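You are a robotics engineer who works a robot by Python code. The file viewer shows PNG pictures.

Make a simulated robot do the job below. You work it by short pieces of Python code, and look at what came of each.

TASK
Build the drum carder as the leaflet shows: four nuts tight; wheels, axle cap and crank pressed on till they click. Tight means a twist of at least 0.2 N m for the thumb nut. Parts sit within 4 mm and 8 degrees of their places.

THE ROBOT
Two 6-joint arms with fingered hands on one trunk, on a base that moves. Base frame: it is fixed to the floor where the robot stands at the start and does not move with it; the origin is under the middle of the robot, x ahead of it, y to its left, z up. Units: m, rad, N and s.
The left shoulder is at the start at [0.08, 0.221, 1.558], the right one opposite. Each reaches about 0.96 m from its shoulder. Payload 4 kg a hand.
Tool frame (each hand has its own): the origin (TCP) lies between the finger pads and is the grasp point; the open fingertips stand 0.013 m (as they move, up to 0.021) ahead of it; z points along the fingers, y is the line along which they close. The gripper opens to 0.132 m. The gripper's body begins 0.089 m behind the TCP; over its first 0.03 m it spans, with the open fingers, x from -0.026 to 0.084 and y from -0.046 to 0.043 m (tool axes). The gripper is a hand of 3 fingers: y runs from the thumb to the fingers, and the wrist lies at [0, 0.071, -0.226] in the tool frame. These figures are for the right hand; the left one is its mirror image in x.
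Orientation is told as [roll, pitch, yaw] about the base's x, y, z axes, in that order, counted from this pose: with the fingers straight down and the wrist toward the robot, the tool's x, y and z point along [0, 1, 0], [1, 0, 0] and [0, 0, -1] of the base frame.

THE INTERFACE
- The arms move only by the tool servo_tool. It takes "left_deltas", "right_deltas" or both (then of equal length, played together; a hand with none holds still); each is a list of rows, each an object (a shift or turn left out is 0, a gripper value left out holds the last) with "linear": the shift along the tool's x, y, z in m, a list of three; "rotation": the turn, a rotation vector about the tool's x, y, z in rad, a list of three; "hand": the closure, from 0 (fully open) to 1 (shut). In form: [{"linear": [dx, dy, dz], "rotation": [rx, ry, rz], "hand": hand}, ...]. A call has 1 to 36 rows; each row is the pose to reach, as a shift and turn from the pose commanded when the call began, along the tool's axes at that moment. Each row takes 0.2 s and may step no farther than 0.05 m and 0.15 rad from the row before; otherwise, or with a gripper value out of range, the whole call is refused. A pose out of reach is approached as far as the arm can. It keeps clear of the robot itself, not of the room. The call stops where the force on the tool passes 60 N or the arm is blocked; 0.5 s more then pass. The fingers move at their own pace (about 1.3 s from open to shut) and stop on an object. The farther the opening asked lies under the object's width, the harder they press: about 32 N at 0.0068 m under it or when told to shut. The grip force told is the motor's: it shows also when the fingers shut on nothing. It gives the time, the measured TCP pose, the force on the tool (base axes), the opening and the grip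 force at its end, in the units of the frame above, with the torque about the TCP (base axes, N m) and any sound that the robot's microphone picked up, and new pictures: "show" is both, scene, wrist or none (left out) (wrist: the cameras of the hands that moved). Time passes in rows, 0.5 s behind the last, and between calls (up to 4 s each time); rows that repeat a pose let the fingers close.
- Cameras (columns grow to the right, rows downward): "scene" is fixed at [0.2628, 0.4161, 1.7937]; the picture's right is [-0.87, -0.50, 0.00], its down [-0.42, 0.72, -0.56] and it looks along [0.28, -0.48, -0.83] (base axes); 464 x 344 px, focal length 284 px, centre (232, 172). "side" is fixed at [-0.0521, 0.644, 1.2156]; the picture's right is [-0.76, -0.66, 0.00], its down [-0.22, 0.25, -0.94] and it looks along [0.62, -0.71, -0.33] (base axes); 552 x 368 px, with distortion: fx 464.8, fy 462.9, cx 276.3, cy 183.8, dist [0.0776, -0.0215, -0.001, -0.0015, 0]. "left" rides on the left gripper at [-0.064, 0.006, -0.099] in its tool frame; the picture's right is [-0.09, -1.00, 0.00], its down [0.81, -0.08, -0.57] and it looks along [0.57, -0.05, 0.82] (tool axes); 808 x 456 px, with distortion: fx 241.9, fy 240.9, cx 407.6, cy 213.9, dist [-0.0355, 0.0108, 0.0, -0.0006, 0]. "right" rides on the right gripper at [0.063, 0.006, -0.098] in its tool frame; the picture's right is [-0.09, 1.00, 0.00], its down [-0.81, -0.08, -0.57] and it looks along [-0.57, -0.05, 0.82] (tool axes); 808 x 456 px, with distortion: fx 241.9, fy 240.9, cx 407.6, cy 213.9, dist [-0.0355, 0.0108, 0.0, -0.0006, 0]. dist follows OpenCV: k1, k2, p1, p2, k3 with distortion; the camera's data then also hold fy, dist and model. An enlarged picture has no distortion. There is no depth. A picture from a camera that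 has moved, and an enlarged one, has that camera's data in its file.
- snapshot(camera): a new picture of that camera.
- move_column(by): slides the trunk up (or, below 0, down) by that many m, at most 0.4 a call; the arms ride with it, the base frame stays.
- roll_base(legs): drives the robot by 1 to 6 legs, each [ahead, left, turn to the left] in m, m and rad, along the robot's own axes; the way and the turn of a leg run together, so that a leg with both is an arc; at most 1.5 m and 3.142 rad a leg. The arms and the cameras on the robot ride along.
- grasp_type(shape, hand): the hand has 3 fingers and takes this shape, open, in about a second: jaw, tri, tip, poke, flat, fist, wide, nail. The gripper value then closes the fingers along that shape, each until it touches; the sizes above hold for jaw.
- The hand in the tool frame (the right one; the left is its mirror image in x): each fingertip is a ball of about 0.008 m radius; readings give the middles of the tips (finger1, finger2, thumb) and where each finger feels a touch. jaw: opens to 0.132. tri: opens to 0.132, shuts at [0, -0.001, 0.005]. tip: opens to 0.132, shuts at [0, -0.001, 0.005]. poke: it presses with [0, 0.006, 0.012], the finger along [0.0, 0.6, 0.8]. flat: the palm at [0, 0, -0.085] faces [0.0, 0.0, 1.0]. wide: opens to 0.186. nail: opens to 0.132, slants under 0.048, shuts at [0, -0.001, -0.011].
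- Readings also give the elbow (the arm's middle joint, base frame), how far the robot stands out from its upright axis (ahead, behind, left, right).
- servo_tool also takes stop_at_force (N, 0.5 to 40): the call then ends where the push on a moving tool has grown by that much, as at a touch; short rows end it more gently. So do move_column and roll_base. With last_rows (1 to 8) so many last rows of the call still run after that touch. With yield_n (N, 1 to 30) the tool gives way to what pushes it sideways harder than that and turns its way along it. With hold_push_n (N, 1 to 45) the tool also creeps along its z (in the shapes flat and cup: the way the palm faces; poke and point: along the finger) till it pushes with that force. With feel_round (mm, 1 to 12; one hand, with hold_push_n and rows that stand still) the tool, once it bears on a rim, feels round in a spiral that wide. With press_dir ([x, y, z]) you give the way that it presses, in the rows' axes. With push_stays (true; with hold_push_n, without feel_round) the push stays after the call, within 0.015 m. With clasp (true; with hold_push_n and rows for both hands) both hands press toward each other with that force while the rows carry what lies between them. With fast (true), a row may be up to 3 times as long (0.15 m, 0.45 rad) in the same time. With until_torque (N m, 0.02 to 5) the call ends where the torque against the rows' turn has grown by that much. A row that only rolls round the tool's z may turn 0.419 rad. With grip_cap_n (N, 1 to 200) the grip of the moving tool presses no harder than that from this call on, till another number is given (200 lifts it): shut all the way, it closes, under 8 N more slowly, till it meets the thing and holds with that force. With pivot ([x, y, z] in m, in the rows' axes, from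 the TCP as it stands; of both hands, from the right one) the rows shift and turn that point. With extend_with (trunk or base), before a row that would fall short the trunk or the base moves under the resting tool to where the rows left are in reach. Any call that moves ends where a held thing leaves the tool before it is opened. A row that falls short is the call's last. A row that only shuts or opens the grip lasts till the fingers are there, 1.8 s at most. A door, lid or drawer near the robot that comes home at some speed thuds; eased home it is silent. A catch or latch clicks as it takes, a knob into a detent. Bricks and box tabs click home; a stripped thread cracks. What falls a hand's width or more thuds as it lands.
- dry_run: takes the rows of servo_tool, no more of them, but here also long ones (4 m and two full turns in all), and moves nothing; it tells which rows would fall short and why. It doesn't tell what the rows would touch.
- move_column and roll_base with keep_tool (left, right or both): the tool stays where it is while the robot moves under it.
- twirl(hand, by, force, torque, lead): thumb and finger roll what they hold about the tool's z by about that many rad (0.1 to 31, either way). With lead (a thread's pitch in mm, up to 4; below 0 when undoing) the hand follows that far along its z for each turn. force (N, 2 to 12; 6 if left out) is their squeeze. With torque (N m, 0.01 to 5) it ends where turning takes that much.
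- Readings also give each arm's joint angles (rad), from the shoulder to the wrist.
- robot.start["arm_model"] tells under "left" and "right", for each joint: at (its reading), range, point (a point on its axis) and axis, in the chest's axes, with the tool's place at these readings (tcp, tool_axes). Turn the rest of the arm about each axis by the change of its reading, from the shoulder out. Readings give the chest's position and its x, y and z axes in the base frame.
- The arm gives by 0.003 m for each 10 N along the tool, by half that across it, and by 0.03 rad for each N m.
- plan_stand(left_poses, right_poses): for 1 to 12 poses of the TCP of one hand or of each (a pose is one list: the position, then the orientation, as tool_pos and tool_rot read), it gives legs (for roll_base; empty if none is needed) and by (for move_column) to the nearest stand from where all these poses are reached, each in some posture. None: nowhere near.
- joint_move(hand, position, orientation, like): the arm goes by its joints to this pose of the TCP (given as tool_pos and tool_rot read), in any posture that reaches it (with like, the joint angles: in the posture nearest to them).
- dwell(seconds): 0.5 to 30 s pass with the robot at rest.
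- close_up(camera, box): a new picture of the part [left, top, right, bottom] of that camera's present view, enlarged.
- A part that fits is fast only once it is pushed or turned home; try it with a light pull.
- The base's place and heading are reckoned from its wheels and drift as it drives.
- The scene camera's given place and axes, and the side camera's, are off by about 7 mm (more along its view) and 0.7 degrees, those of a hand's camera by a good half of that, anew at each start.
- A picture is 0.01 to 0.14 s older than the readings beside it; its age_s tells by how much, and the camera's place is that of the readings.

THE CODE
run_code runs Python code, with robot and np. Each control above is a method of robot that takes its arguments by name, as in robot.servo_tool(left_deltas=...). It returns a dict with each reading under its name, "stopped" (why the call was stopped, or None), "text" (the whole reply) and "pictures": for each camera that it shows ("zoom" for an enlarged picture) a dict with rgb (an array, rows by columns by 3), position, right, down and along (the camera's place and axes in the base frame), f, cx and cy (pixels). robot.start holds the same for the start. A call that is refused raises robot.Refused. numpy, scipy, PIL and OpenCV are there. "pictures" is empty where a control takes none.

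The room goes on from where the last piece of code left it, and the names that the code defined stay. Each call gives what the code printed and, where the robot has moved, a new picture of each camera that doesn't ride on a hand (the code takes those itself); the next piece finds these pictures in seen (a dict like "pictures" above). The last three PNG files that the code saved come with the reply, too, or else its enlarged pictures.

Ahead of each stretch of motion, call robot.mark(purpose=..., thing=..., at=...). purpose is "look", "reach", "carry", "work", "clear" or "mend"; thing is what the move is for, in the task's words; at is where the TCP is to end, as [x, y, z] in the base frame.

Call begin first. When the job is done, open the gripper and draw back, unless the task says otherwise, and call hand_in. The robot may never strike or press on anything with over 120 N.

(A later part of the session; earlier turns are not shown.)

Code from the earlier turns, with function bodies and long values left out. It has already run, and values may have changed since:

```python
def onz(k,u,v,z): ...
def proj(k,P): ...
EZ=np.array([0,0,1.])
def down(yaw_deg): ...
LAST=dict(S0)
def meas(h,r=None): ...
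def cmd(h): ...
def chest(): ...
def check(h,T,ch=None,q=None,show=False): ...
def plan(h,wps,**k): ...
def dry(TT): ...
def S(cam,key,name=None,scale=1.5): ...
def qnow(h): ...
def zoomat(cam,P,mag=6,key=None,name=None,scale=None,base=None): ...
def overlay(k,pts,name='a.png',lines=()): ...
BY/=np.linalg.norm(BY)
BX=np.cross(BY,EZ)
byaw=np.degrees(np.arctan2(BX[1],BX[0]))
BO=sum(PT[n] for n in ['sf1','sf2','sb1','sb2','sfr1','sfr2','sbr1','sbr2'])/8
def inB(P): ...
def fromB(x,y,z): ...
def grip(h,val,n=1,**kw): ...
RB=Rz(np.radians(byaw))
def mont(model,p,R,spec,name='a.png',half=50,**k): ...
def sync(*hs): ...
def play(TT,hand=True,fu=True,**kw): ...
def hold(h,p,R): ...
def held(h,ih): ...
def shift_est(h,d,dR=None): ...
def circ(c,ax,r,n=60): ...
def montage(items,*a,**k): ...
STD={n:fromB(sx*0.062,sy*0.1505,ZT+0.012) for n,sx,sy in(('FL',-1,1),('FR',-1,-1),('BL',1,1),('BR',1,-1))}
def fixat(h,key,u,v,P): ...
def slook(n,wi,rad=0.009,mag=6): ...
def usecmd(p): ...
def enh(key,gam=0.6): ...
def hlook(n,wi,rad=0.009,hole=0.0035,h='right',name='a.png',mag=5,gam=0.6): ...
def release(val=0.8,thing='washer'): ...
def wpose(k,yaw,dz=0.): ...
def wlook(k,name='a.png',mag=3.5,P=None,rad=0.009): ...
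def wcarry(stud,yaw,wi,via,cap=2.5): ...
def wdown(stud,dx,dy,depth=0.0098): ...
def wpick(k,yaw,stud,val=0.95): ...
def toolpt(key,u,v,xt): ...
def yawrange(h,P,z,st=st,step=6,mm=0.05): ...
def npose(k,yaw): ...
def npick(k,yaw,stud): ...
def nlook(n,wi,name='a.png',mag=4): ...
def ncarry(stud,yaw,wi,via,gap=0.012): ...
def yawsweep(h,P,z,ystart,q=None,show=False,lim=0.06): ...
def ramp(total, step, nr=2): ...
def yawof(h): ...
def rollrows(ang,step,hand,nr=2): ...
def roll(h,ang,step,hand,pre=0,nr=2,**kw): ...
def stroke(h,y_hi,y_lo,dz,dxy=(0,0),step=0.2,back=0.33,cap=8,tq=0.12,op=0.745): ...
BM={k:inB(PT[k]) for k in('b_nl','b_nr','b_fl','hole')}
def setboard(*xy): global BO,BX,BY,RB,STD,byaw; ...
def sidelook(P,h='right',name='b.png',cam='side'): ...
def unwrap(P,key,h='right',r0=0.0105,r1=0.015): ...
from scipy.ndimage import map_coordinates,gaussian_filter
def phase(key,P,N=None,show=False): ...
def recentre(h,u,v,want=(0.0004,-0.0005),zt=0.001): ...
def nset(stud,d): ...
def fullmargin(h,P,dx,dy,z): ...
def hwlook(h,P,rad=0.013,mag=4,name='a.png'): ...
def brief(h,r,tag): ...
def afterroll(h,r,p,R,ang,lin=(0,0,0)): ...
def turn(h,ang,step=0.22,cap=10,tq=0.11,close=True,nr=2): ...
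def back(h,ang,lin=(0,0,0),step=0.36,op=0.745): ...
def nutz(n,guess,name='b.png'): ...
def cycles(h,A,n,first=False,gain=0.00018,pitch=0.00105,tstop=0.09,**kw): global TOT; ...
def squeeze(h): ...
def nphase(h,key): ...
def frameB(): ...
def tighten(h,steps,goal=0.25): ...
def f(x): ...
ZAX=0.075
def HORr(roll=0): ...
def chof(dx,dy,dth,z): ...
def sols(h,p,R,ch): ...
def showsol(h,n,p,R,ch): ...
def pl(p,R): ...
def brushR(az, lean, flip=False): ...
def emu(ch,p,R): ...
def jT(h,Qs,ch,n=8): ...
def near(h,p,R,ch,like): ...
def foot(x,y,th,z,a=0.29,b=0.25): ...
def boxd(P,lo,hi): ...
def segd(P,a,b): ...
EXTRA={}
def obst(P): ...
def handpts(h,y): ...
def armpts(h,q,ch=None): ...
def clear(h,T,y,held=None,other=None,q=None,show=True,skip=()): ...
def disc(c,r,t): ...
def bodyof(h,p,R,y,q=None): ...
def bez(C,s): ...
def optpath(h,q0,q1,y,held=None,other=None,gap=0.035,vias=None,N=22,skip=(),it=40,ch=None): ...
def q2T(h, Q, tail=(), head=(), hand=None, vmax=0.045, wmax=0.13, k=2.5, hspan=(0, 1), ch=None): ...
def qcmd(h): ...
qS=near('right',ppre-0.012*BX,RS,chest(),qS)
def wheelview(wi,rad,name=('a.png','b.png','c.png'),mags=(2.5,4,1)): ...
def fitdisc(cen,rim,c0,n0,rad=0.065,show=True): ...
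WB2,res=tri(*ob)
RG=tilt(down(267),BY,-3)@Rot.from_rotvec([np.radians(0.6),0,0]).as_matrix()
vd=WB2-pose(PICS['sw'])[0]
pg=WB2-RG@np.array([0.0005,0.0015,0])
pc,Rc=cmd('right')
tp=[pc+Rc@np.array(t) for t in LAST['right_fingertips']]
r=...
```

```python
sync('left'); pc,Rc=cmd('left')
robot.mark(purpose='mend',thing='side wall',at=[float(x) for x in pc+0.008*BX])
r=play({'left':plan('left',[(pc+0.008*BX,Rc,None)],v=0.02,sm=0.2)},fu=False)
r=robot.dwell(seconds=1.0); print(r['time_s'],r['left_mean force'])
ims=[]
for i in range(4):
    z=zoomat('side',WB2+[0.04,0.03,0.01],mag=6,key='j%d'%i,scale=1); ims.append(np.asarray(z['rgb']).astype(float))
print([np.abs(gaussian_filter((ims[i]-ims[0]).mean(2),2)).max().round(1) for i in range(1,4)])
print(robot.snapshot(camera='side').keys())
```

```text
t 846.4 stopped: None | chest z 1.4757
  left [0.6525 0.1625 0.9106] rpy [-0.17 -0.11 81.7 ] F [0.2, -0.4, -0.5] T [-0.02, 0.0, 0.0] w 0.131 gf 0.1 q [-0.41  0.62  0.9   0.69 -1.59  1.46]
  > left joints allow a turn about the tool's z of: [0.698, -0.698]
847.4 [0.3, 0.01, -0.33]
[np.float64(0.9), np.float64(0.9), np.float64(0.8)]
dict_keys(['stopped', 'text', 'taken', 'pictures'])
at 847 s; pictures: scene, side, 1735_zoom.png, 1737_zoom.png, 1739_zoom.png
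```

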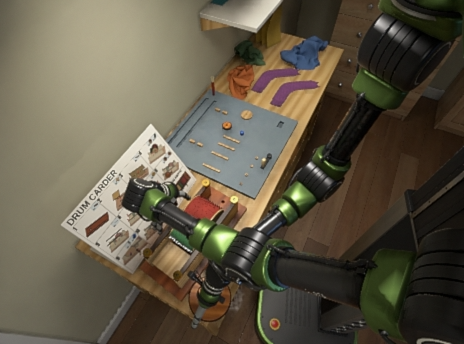

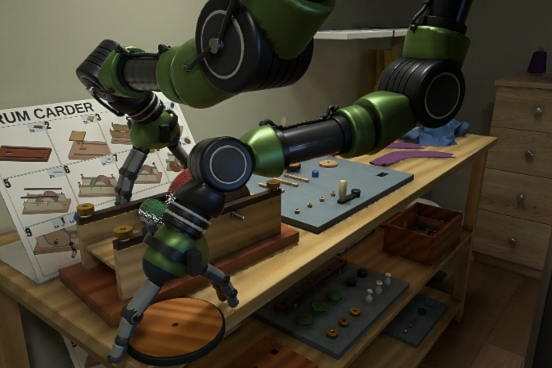

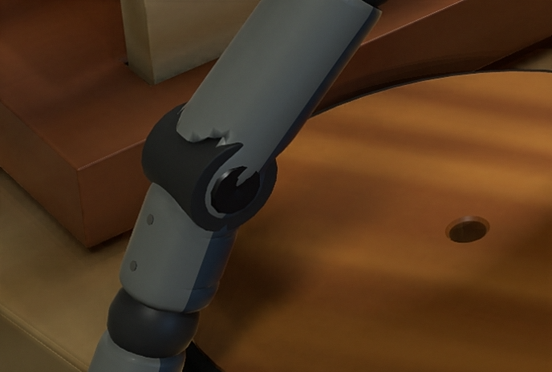

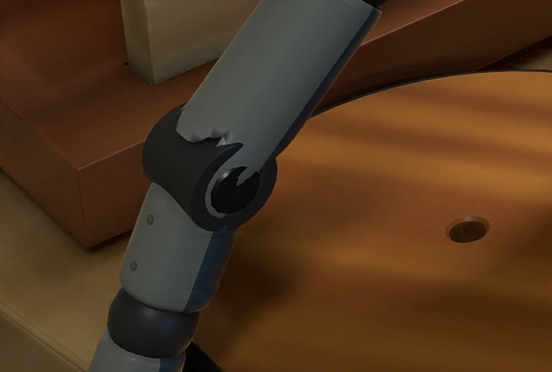

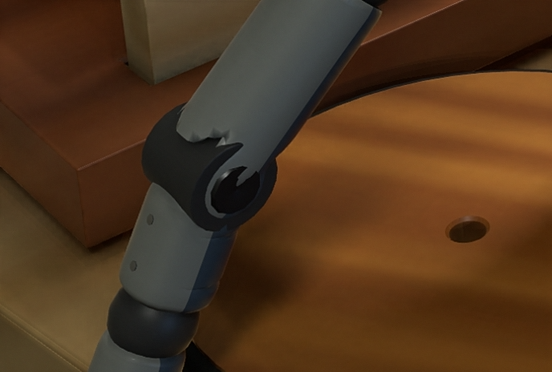

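```python
mont(BM,BO,RB,[('side','b_nl b_nr b_fl'),('scene','b_nl b_nr hole')])
```

```text
at 847 s; pictures: a.png
```

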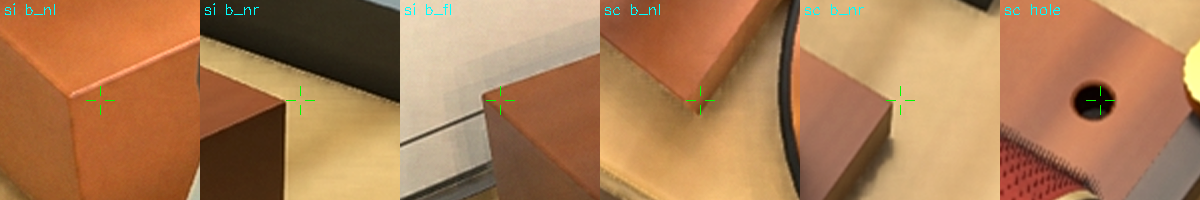

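```python
setboard((71,97),(286,102),(483,95),(696,100),(892,102),(1093,101)); print(BO,byaw)
a=onz('sw',578,527,0.8134); print('side',a)
z=zoomat('right',a,mag=3,key='hw',scale=1.4); usecmd(z); overlay('hw',{'':a},'a.png',[circ(a,EZ,0.005)]); print(proj('hw',a)); print(cmd('right'),meas('right')[0])
z=zoomat('side',a,mag=6,key='sw',scale=2); enh('sw',0.6); overlay('sw',{'':a},'b.png',[circ(a,EZ,0.005)]); print(proj('sw',a))
```

```text
moved mm [2.1 1.5] deg -0.17 res [ 1.6  0.2  0.  -0.6 -0.1  0.9 -4.   0.3  0.5  0.2  0.1  0.2]
[0.5664 0.1688 0.8243] -3.949082485287417
side [0.4186 0.3147 0.8134]
[567.2097 307.9323]
(array([0.4112, 0.3138, 0.8118]), array([[ 0.9973, -0.0518,  0.0528],
       [-0.0522, -0.9986,  0.007 ],
       [ 0.0523, -0.0097, -0.9986]])) [0.4113 0.3163 0.8127]
[549.1621 373.4377]
at 847 s; pictures: a.png, b.png
```

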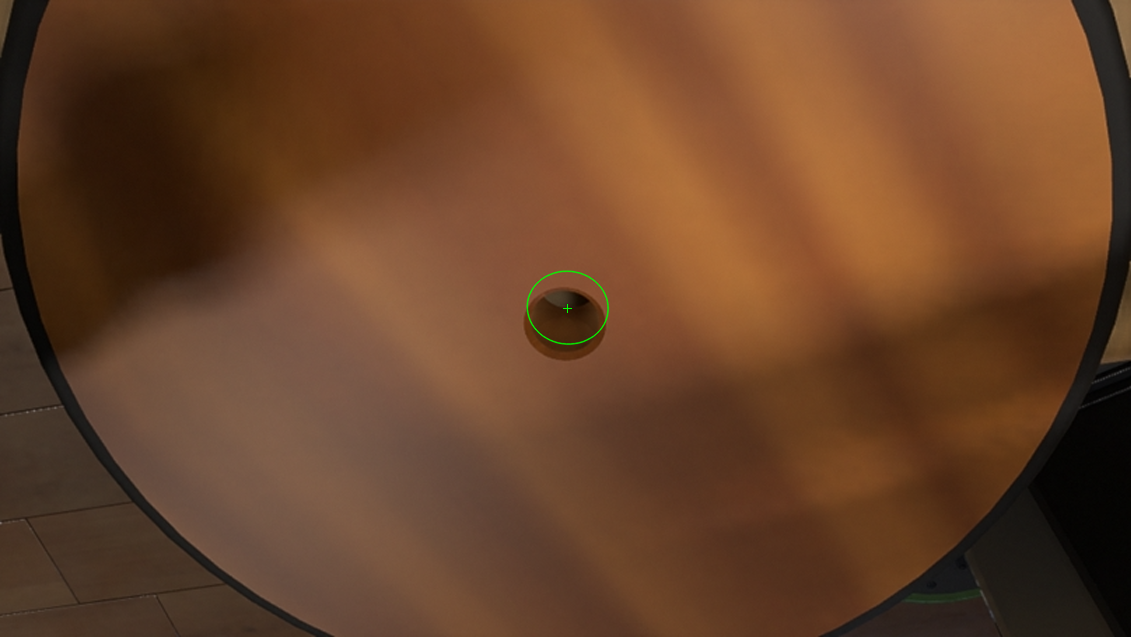

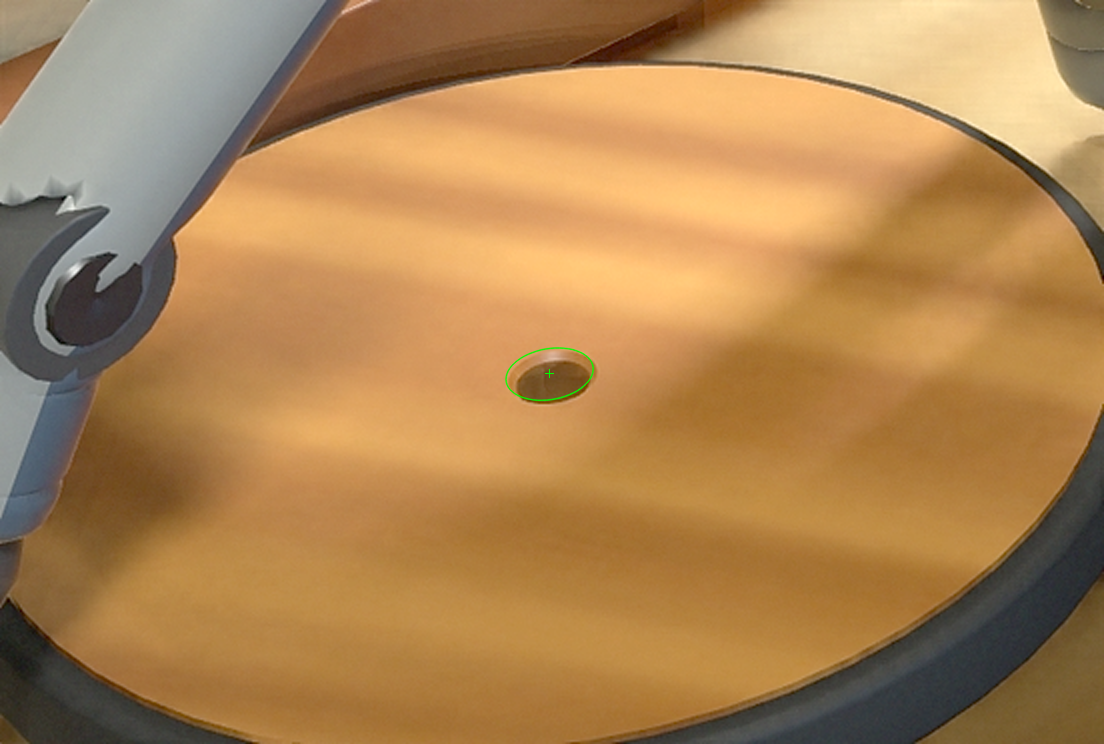

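```python
WB2=a.copy(); fixat('right','hw',565,324,WB2)
pg=WB2-RG@np.array([0.0,0.0012,0]); pg[2]=0.8124
robot.mark(purpose='mend',thing='large wheel',at=[float(x) for x in pg])
pc,Rc=cmd('right')
r=play({'right':[((pc+pg)/2,RG,0.13),(pg,RG,0.13),(pg,RG,0.13)]},fu=False)
r=grip('right',1.0,n=4,grip_cap_n=20)
pc,Rc=cmd('right'); tp=[pc+Rc@np.array(t) for t in LAST['right_fingertips']]
zoomat('side',WB2+[0,0,0.005],mag=3,key='sw',scale=2.2); enh('sw',0.6)
overlay('sw',{'':WB2},'b.png',[circ(t,vd/np.linalg.norm(vd),0.008) for t in tp])
```

```text
shift est mm [ 2.2 -0.6  0. ]
t 848.2 stopped: None | chest z 1.4757
  right [0.4163 0.3187 0.8126] rpy [  2.86   0.8  -93.17] F [0.6, 0.9, -0.8] T [-0.03, -0.02, 0.02] w 0.1622 gf 0.0 q [-0.81  0.16  1.3   0.26 -0.79  2.66]
  > right joints allow a turn about the tool's z of: [0.175, -1.571]
t 850.2 stopped: None | chest z 1.4758
  right [0.4175 0.3187 0.8124] rpy [  2.98   0.8  -93.22] F [-0.2, -1.2, 2.4] T [0.0, -0.03, 0.0] w 0.134 gf 20.3 q [-0.81  0.16  1.31  0.26 -0.79  2.66]
  > left_mean force: [-0.02, -0.21, 0.19]
  > right_mean force: [0.06, -0.56, 1.18]
  > right_touch: [[0.0101, 0.0704, -0.0005], [-0.0108, 0.0699, -0.0027], [-0.0003, -0.066, 0.0014]]
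  > right joints allow a turn about the tool's z of: [0.175, -1.571]
  tips [[0.0116, 0.0753, 0.0041], [-0.0118, 0.0753, 0.0035], [-0.0003, -0.0748, 0.0037]]
at 850 s; pictures: scene, side, b.png
```

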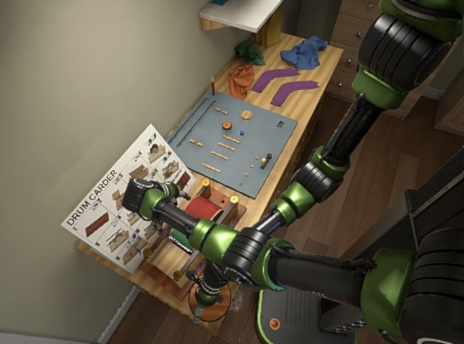

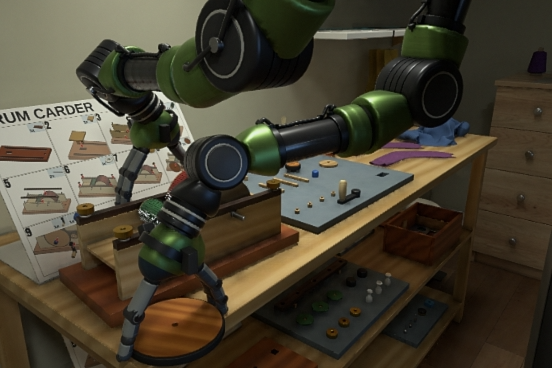

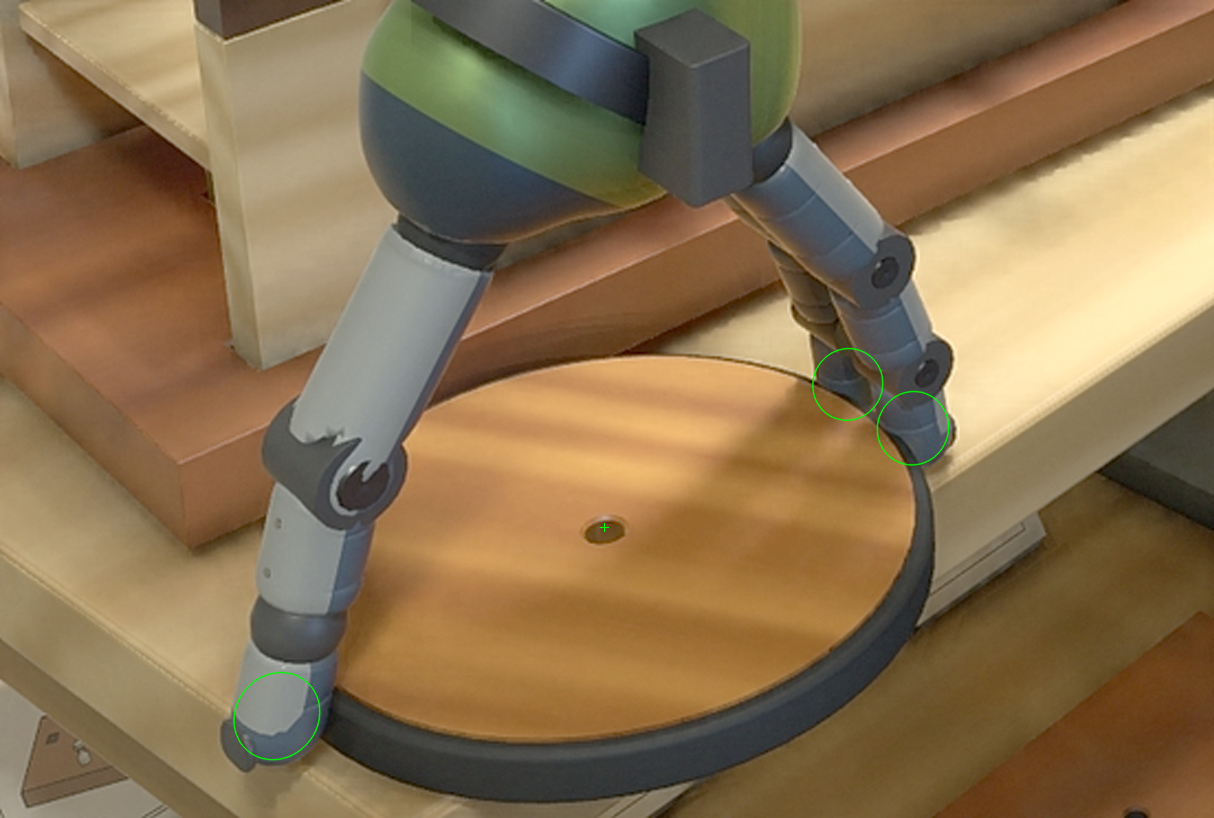

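```python
EXTRA.pop('wheel',None)
tS=fromB(-0.0985,0.0465,ZAX); tL=fromB(-0.0972,-0.0465,ZAX)
pc,Rc=cmd('right'); ihW=hold('right',WB2,down(267)); wi=ihW[0]; print(wi)
def toolfor(ih,P,Rw): R=Rw@ih[1].T; return P-R@ih[0],R
ppre,RS=toolfor(ihW,tS-0.024*BX,HORr(-42))
sync('left'); oth=bodyof('left',*cmd('left'),0.075); oth=(oth[0],np.minimum(oth[1],0.05))
def discih(ih,r,t):
    P,rr=disc([0,0,0],r,t); return ih[0]+P@ih[1].T,rr
hd=discih(ihW,0.069,0.013)
p1=pc+[-0.005,0,0.014]; q0=near('right',p1,Rc,chest(),qnow('right')); qS=near('right',ppre-0.008*BX,RS,chest(),qS)
Q=optpath('right',q0,qS,0.077,held=hd,other=oth,gap=0.025)
TR=q2T('right',Q,head=[(p1,Rc,0.25)],tail=[(ppre,RS,0.3)],wmax=0.11); check('right',TR,show=True); clear('right',TR[2:],0.077,held=hd,other=oth); dry({'right':TR})
print([round(((p+hd[0]@R.T)[:,2].min()-0.8)*1000) for p,R,_ in TR]); print([round(obst(p+hd[0]@R.T)['board'].min()*1000) for p,R,_ in TR])
```

```text
[ 0.0001  0.0012 -0.001 ]
 opt cost 0.007 len 0.138 viol 0.004
    0 [0.4178 0.316  0.8146] [-0.8   0.17  1.3   0.27 -0.8   2.64] 0.0 elbow [ 0.2672 -0.0642  1.1126]
    1 [0.4148 0.3156 0.8208] [-0.81  0.16  1.33  0.25 -0.81  2.66] 0.0 elbow [ 0.2648 -0.0673  1.1116]
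    2 [0.4082 0.3134 0.8294] [-0.84  0.13  1.39  0.18 -0.82  2.7 ] 0.0 elbow [ 0.2581 -0.0752  1.1091]
    3 [0.4011 0.3092 0.8375] [-0.9   0.1   1.45  0.05 -0.82  2.75] 0.0 elbow [ 0.2498 -0.0854  1.1065]
    4 [0.3971 0.3043 0.844 ] [-0.95  0.07  1.48 -0.07 -0.83  2.78] 0.0 elbow [ 0.2437 -0.0926  1.1049]
    5 [0.397  0.2992 0.8484] [-1.    0.06  1.49 -0.19 -0.85  2.8 ] 0.0 elbow [ 0.2401 -0.095   1.1043]
    6 [0.3996 0.294  0.8517] [-1.04  0.06  1.48 -0.29 -0.87  2.81] 0.0 elbow [ 0.2379 -0.0946  1.1043]
    7 [0.4036 0.2886 0.8553] [-1.07  0.06  1.47 -0.38 -0.9   2.8 ] 0.0 elbow [ 0.236  -0.0938  1.1044]
    8 [0.4079 0.2829 0.86  ] [-1.1   0.06  1.46 -0.47 -0.93  2.78] 0.0 elbow [ 0.2342 -0.094   1.1043]
    9 [0.4119 0.277  0.866 ] [-1.13  0.06  1.45 -0.55 -0.95  2.76] 0.0 elbow [ 0.2322 -0.0961  1.104 ]
    10 [0.4153 0.2712 0.8724] [-1.15  0.05  1.44 -0.64 -0.96  2.75] 0.0 elbow [ 0.2305 -0.0995  1.1034]
    11 [0.4185 0.2649 0.8793] [-1.18  0.04  1.43 -0.73 -0.98  2.73] 0.0 elbow [ 0.2289 -0.1041  1.1027]
    12 [0.4216 0.2584 0.8856] [-1.2   0.02  1.42 -0.82 -0.99  2.73] 0.0 elbow [ 0.2276 -0.1087  1.1021]
    13 [0.4249 0.252  0.8906] [-1.22  0.01  1.39 -0.91 -0.99  2.72] 0.0 elbow [ 0.2267 -0.1126  1.1017]
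    14 [0.4284 0.2456 0.894 ] [-1.24  0.01  1.36 -1.   -1.    2.72] 0.0 elbow [ 0.2261 -0.1154  1.1014]
    15 [0.4323 0.2392 0.896 ] [-1.25 -0.    1.31 -1.1  -1.01  2.72] 0.0 elbow [ 0.2258 -0.1175  1.1012]
    16 [0.4364 0.2327 0.8972] [-1.25 -0.01  1.26 -1.19 -1.01  2.72] 0.0 elbow [ 0.2257 -0.1199  1.1009]
    17 [0.4417 0.2275 0.898 ] [-1.25 -0.01  1.23 -1.27 -1.    2.71] 0.0 elbow [ 0.226  -0.123   1.1006]
    18 [0.446  0.2248 0.8984] [-1.24 -0.02  1.21 -1.3  -0.99  2.71] 0.0 elbow [ 0.2264 -0.1252  1.1005]
    19 [0.4485 0.2244 0.8985] [-1.23 -0.02  1.21 -1.31 -0.98  2.71] 0.0 elbow [ 0.2267 -0.1257  1.1004]
 check right 20 rows; margin(row,joint) (np.float64(0.197), 6, 5) max dq 0.13 ik err 0.0 q end [-1.23 -0.02  1.21 -1.31 -0.98  2.71]
 clear right {'board': (np.float64(0.008), 0, 18), 'table': (np.float64(0.015), 0, 4), 'nuts': (np.float64(0.018), 0, 13), 'axles': (np.float64(0.02), 8, 26), 'other': (np.float64(0.021), 0, 16), 'frame': (np.float64(0.029), 0, 13), 'drum': (np.float64(0.055), 17, 4)}
 dry: every row is in reach
right fingertips at the last pose, as now bent (base frame): [[0.443, 0.179, 0.959], [0.443, 0.163, 0.941], [0.449, 0.282, 0.85]]
[3, 8, 13, 15, 15, 13, 11, 9, 9, 10, 13, 16, 20, 23, 26, 27, 28, 30, 30, 30]
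[0, 2, 8, 19, 32, 41, 48, 53, 56, 61, 63, 65, 65, 61, 56, 48, 39, 29, 23, 20]
at 850 s; pictures: scene, side
```

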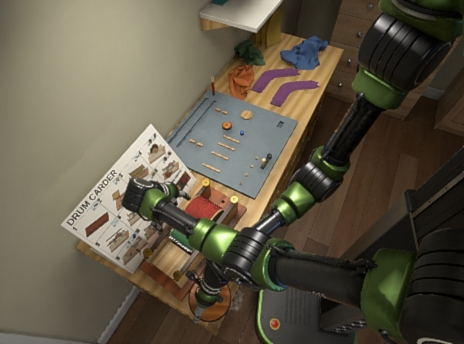

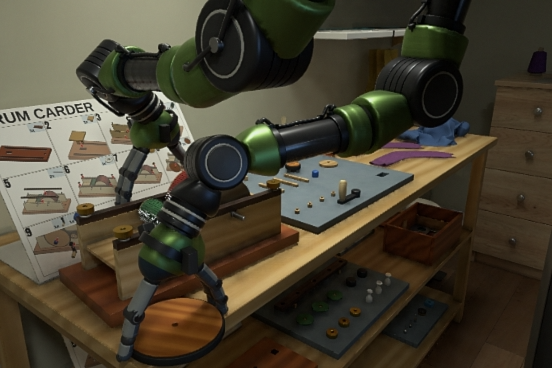

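```python
robot.mark(purpose='carry',thing='large wheel',at=[float(x) for x in ppre])
r=play({'right':TR}); print(LAST['right_fingertips'])
pc,Rc=cmd('right'); W,Rw=held('right',ihW)
it=[('side','bore',W),('left','bore',W+Rw[:,2]*0.013),('right','bore',W),('left','fS',fromB(0.0745,0.0465,ZAX)),('side','FL',STD['FL']+[0,0,0.0164]),('side','FR',STD['FR']+[0,0,0.0164])]
montage(it,'c.png',half=70)
z=zoomat('side',W+0.01*BX,mag=2.5,key='sw',scale=2); enh('sw',0.6); overlay('sw',{'':W,'t':tS},'a.png',[circ(W,Rw[:,2],0.065)])
z=zoomat('left',W+0.03*BX,mag=4,key='lw',scale=1.4); enh('lw',0.6); overlay('lw',{'':W+Rw[:,2]*0.013},'b.png',[circ(W+Rw[:,2]*0.013,Rw[:,2],0.065),[fromB(x,y,z) for x,y,z in[(-0.069,-0.1,0.0922),(-0.069,0.16,0.0922),(-0.055,0.16,0.0922),(-0.055,-0.1,0.0922)]],circ(fromB(-0.05,0.0465,ZAX),BX,0.026)])
```

```text
t 854.6 stopped: None | chest z 1.476
  right [0.4476 0.2256 0.8995] rpy [ 92.25 -42.06 -93.39] F [-0.1, 0.0, -1.7] T [0.03, 0.03, -0.04] w 0.1335 gf 20.1 q [-1.25 -0.02  1.21 -1.3  -1.    2.71]
  > right_touch: [[0.0099, 0.0702, 0.0002], [-0.0099, 0.0688, -0.0005], [-0.0002, -0.0668, 0.0023]]
  > right joints allow a turn about the tool's z of: [0.175, -1.92]
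[[0.0116, 0.0753, 0.0041], [-0.0117, 0.0745, 0.0036], [-0.0003, -0.0748, 0.0037]]
at 855 s; pictures: scene, side, c.png, a.png, b.png
```

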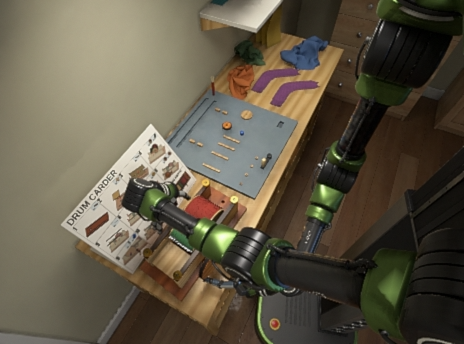

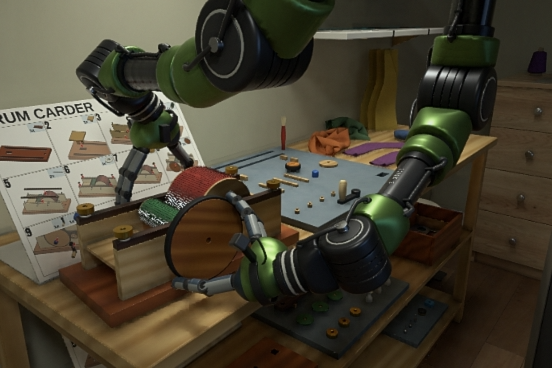

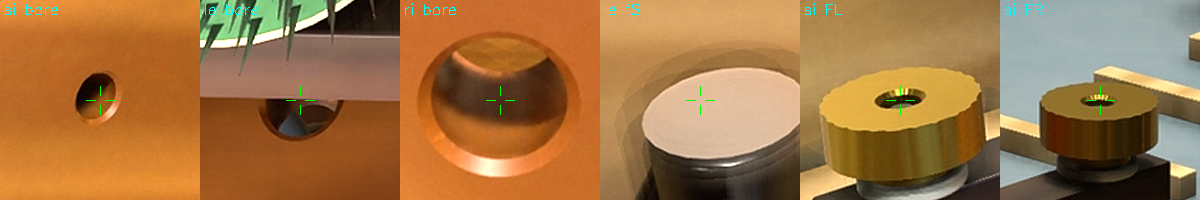

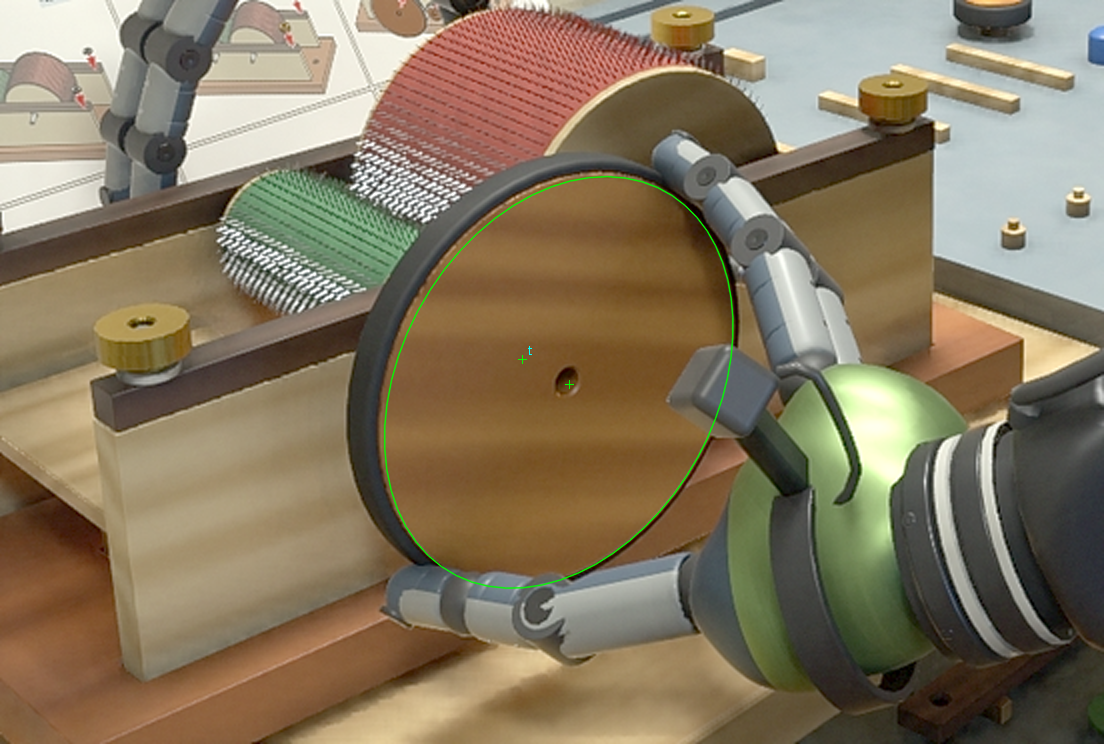

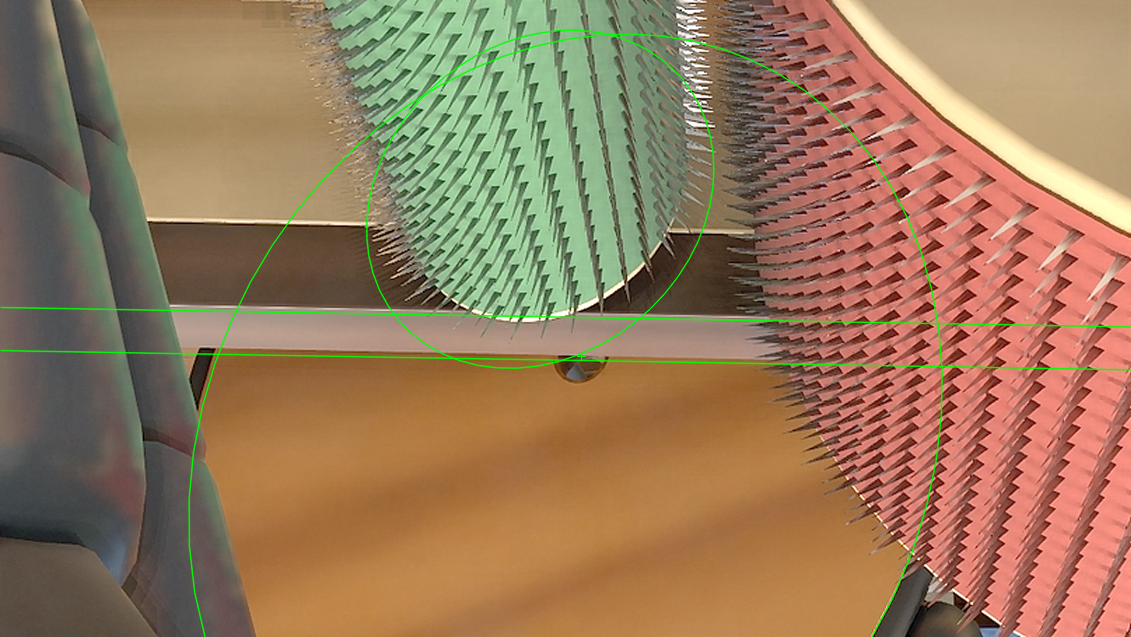

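```python
shift_est('right',0.0009*BY+0.0008*EZ)
p0,RS=toolfor(ihW,tS-0.020*BX,HORr(-42)); p1=p0+0.029*BX
robot.mark(purpose='work',thing='large wheel',at=[float(x) for x in p0+0.0345*BX])
r=play({'right':plan('right',[(p0,RS,None,0.02),(p1,RS,None,0.018)],sm=0.2)},fu=False,stop_at_force=4); print(LAST['right_fingertips'])
def wlook2(ih,rad,mag=2.5):
    W,Rw=held('right',ih); print('outer face B',(inB(W)*1000).round(1))
    z=zoomat('side',W+0.005*BX,mag=mag,key='sw',scale=2); enh('sw',0.6); overlay('sw',{'':W},'a.png',[circ(W,Rw[:,2],rad)])
    z=zoomat('right',W,mag=4,key='hw',scale=1.2); usecmd(z); enh('hw',0.7); overlay('hw',{'':W},'b.png')
wlook2(ihW,0.065)
```

```text
t 857.1 stopped: None | chest z 1.476
  right [0.4788 0.2213 0.8981] rpy [ 92.19 -42.   -93.39] F [0.5, 1.1, -2.2] T [0.02, 0.02, 0.0] w 0.1334 gf 20.3 q [-1.15 -0.02  1.22 -1.32 -0.91  2.69]
  > right_touch: [[0.0098, 0.0702, -0.0002], [-0.0119, 0.0687, -0.0007], [-0.0006, -0.0669, 0.0023]]
  > right joints allow a turn about the tool's z of: [0.175, -2.094]
[[0.0116, 0.0753, 0.0041], [-0.0117, 0.0745, 0.0036], [-0.0003, -0.0748, 0.0037]]
outer face B [-89.5  46.5  75. ]
at 857 s; pictures: scene, side, a.png, b.png
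```

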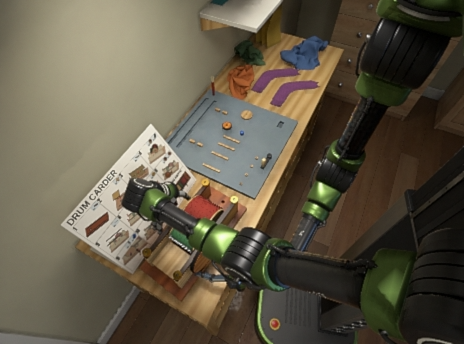

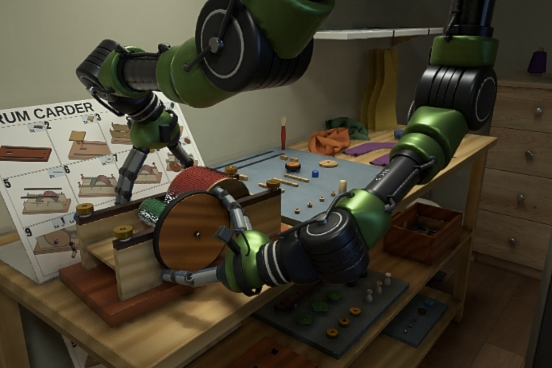

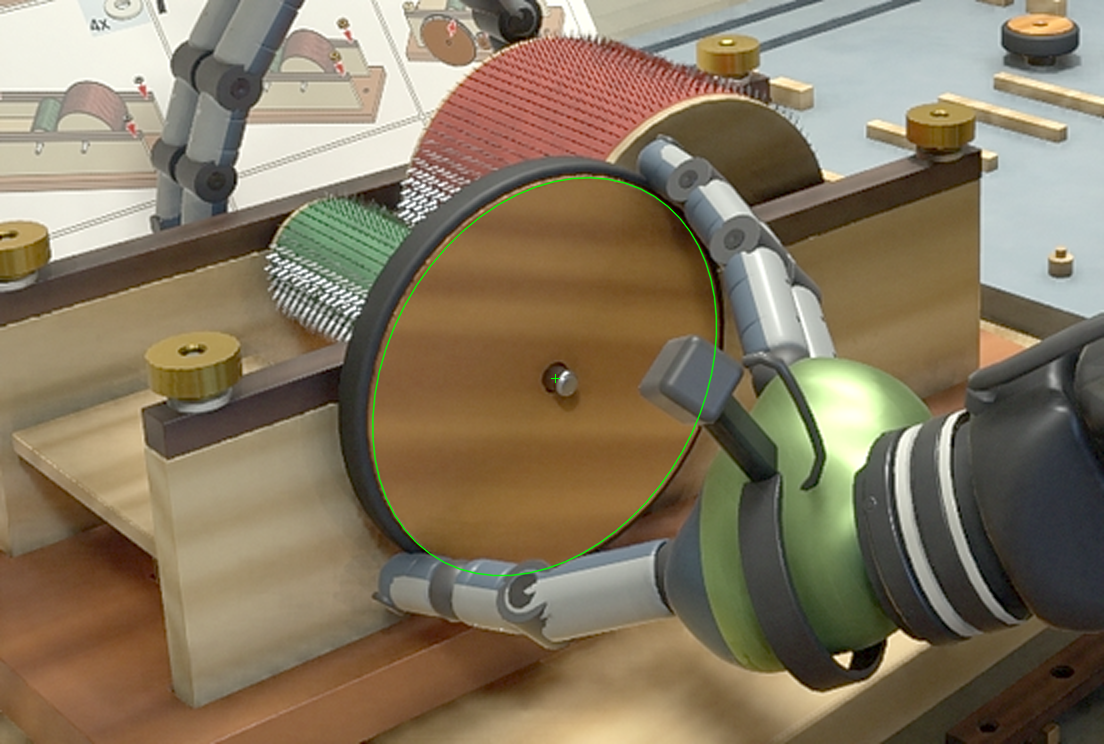

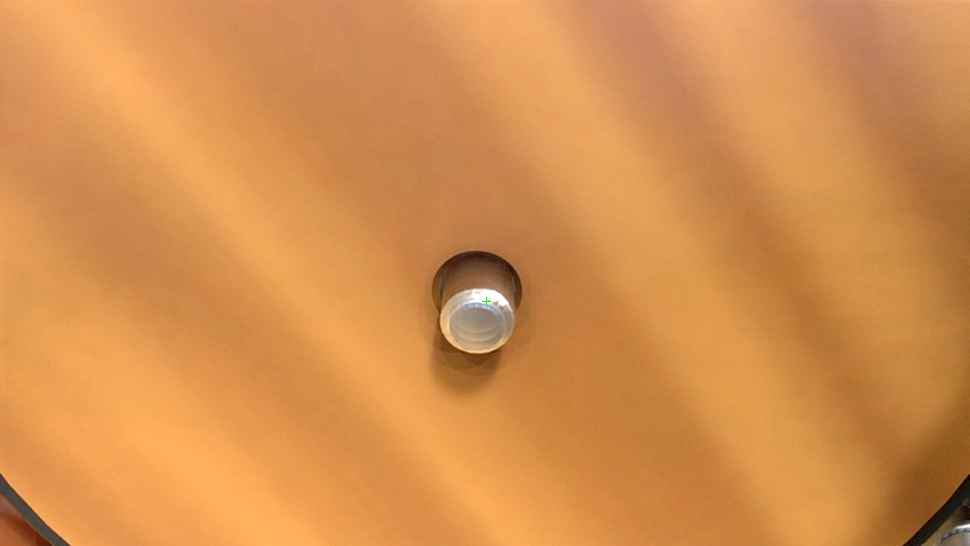

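```python
pc,Rc=cmd('right')
r=play({'right':plan('right',[(pc+0.014*BX,Rc,None,0.007)],sm=0.2)},fu=False,stop_at_force=7); print(LAST['right_fingertips'],LAST['left_force']); print([k for k in r if 'sound' in k], r.get('sound'))
wlook2(ihW,0.065,mag=3)
```

```text
t 859.6 stopped: stopped in row 10 (right hand): the force on the tool changed by as much as was asked; the commanded pose now lies on the row's line, as far along as the tool got | chest z 1.4761
  right [0.4873 0.2222 0.898 ] rpy [ 92.36 -42.   -93.22] F [-4.3, -1.6, 0.0] T [0.0, 0.04, 0.05] w 0.133 gf 20.2 q [-1.13 -0.02  1.22 -1.33 -0.89  2.68]
  > right_touch: [[0.0106, 0.07, -0.0002], [-0.011, 0.0692, -0.0013], [0.0, -0.0663, 0.0006]]
  > right joints allow a turn about the tool's z of: [0.175, -1.92]
  > heard: snap
  > stopped in row 10 (right hand): the force on the tool changed by as much as was asked; the commanded pose now lies on the row's line, as far along as the tool got
  (on line) [0.4873 0.2217 0.8985]
[[0.012, 0.0751, 0.0041], [-0.0123, 0.0749, 0.0048], [-0.0003, -0.0748, 0.0037]] [0.8, 1.3, -0.9]
[] None
outer face B [-83.6  46.5  75. ]
at 860 s; pictures: scene, side, a.png, b.png
```

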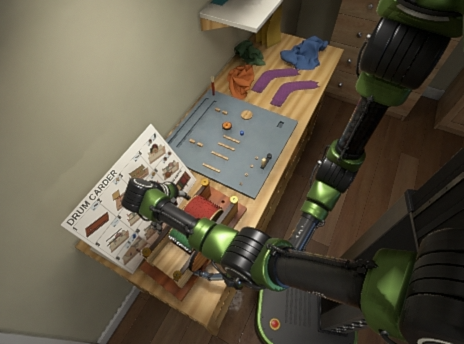

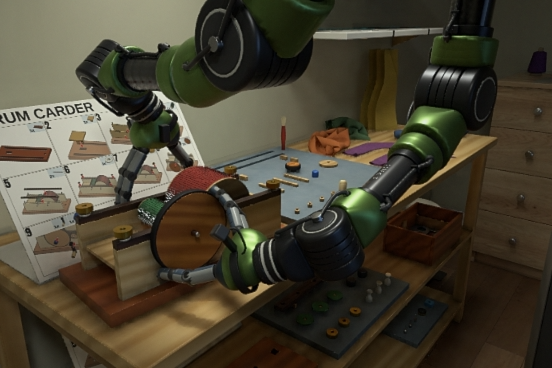

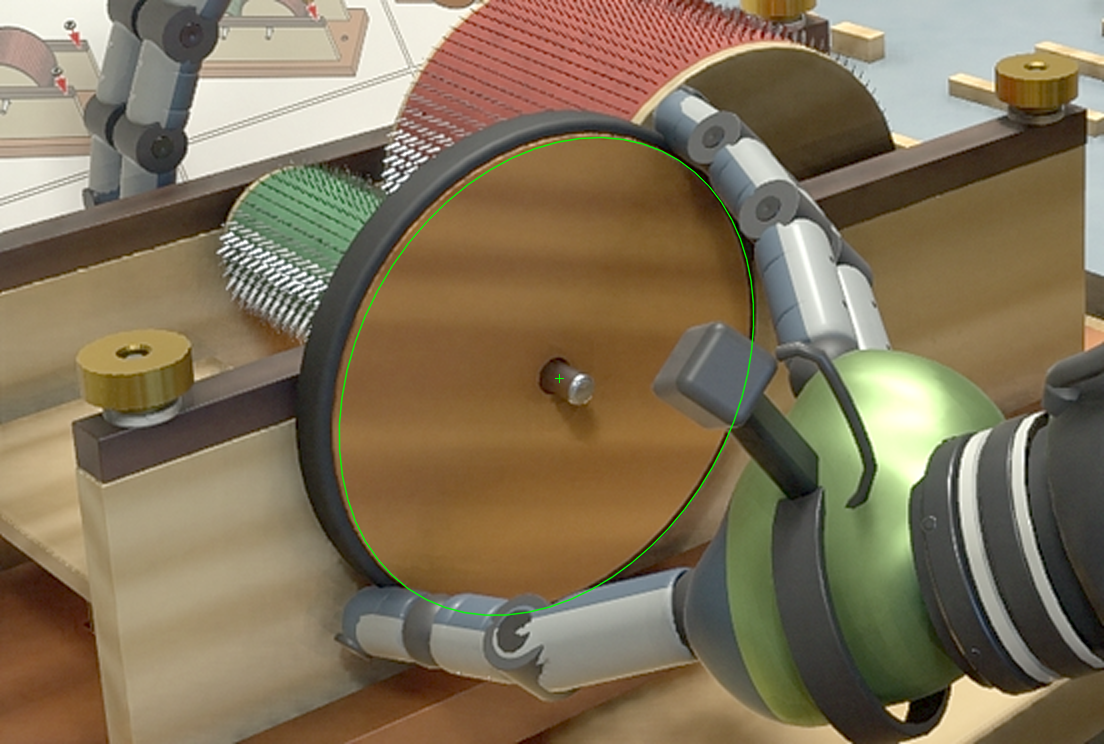

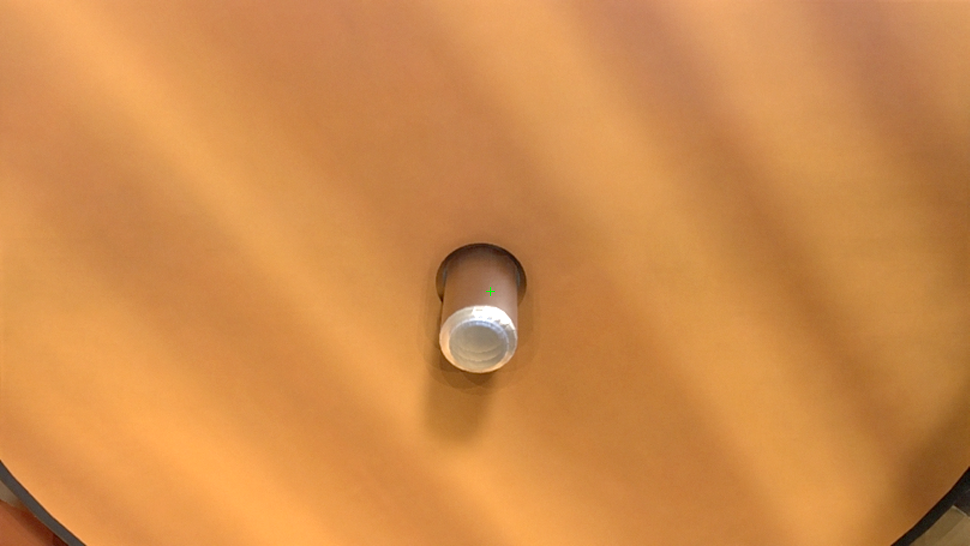

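```python
pc,Rc=cmd('right')
r=play({'right':plan('right',[(pc-0.009*BX,Rc,None,0.008)],sm=0.2)},fu=False,stop_at_force=7.5); print(LAST['right_fingertips'])
wlook2(ihW,0.065,mag=3)
```

```text
t 861.5 stopped: None | chest z 1.4749
  right [0.4795 0.222  0.8987] rpy [ 92.36 -42.   -93.34] F [2.1, 0.0, 0.3] T [0.01, 0.05, 0.04] w 0.133 gf 19.8 q [-1.15 -0.02  1.22 -1.32 -0.91  2.68]
  > right_touch: [[0.0094, 0.0704, 0.0005], [-0.0115, 0.0688, -0.0013], [0.0, -0.0668, 0.0023]]
  > right joints allow a turn about the tool's z of: [0.175, -1.92]
[[0.012, 0.0751, 0.0041], [-0.0123, 0.0749, 0.0048], [-0.0003, -0.0748, 0.0037]]
outer face B [-92.6  46.5  75. ]
at 861 s; pictures: scene, side, a.png, b.png
```

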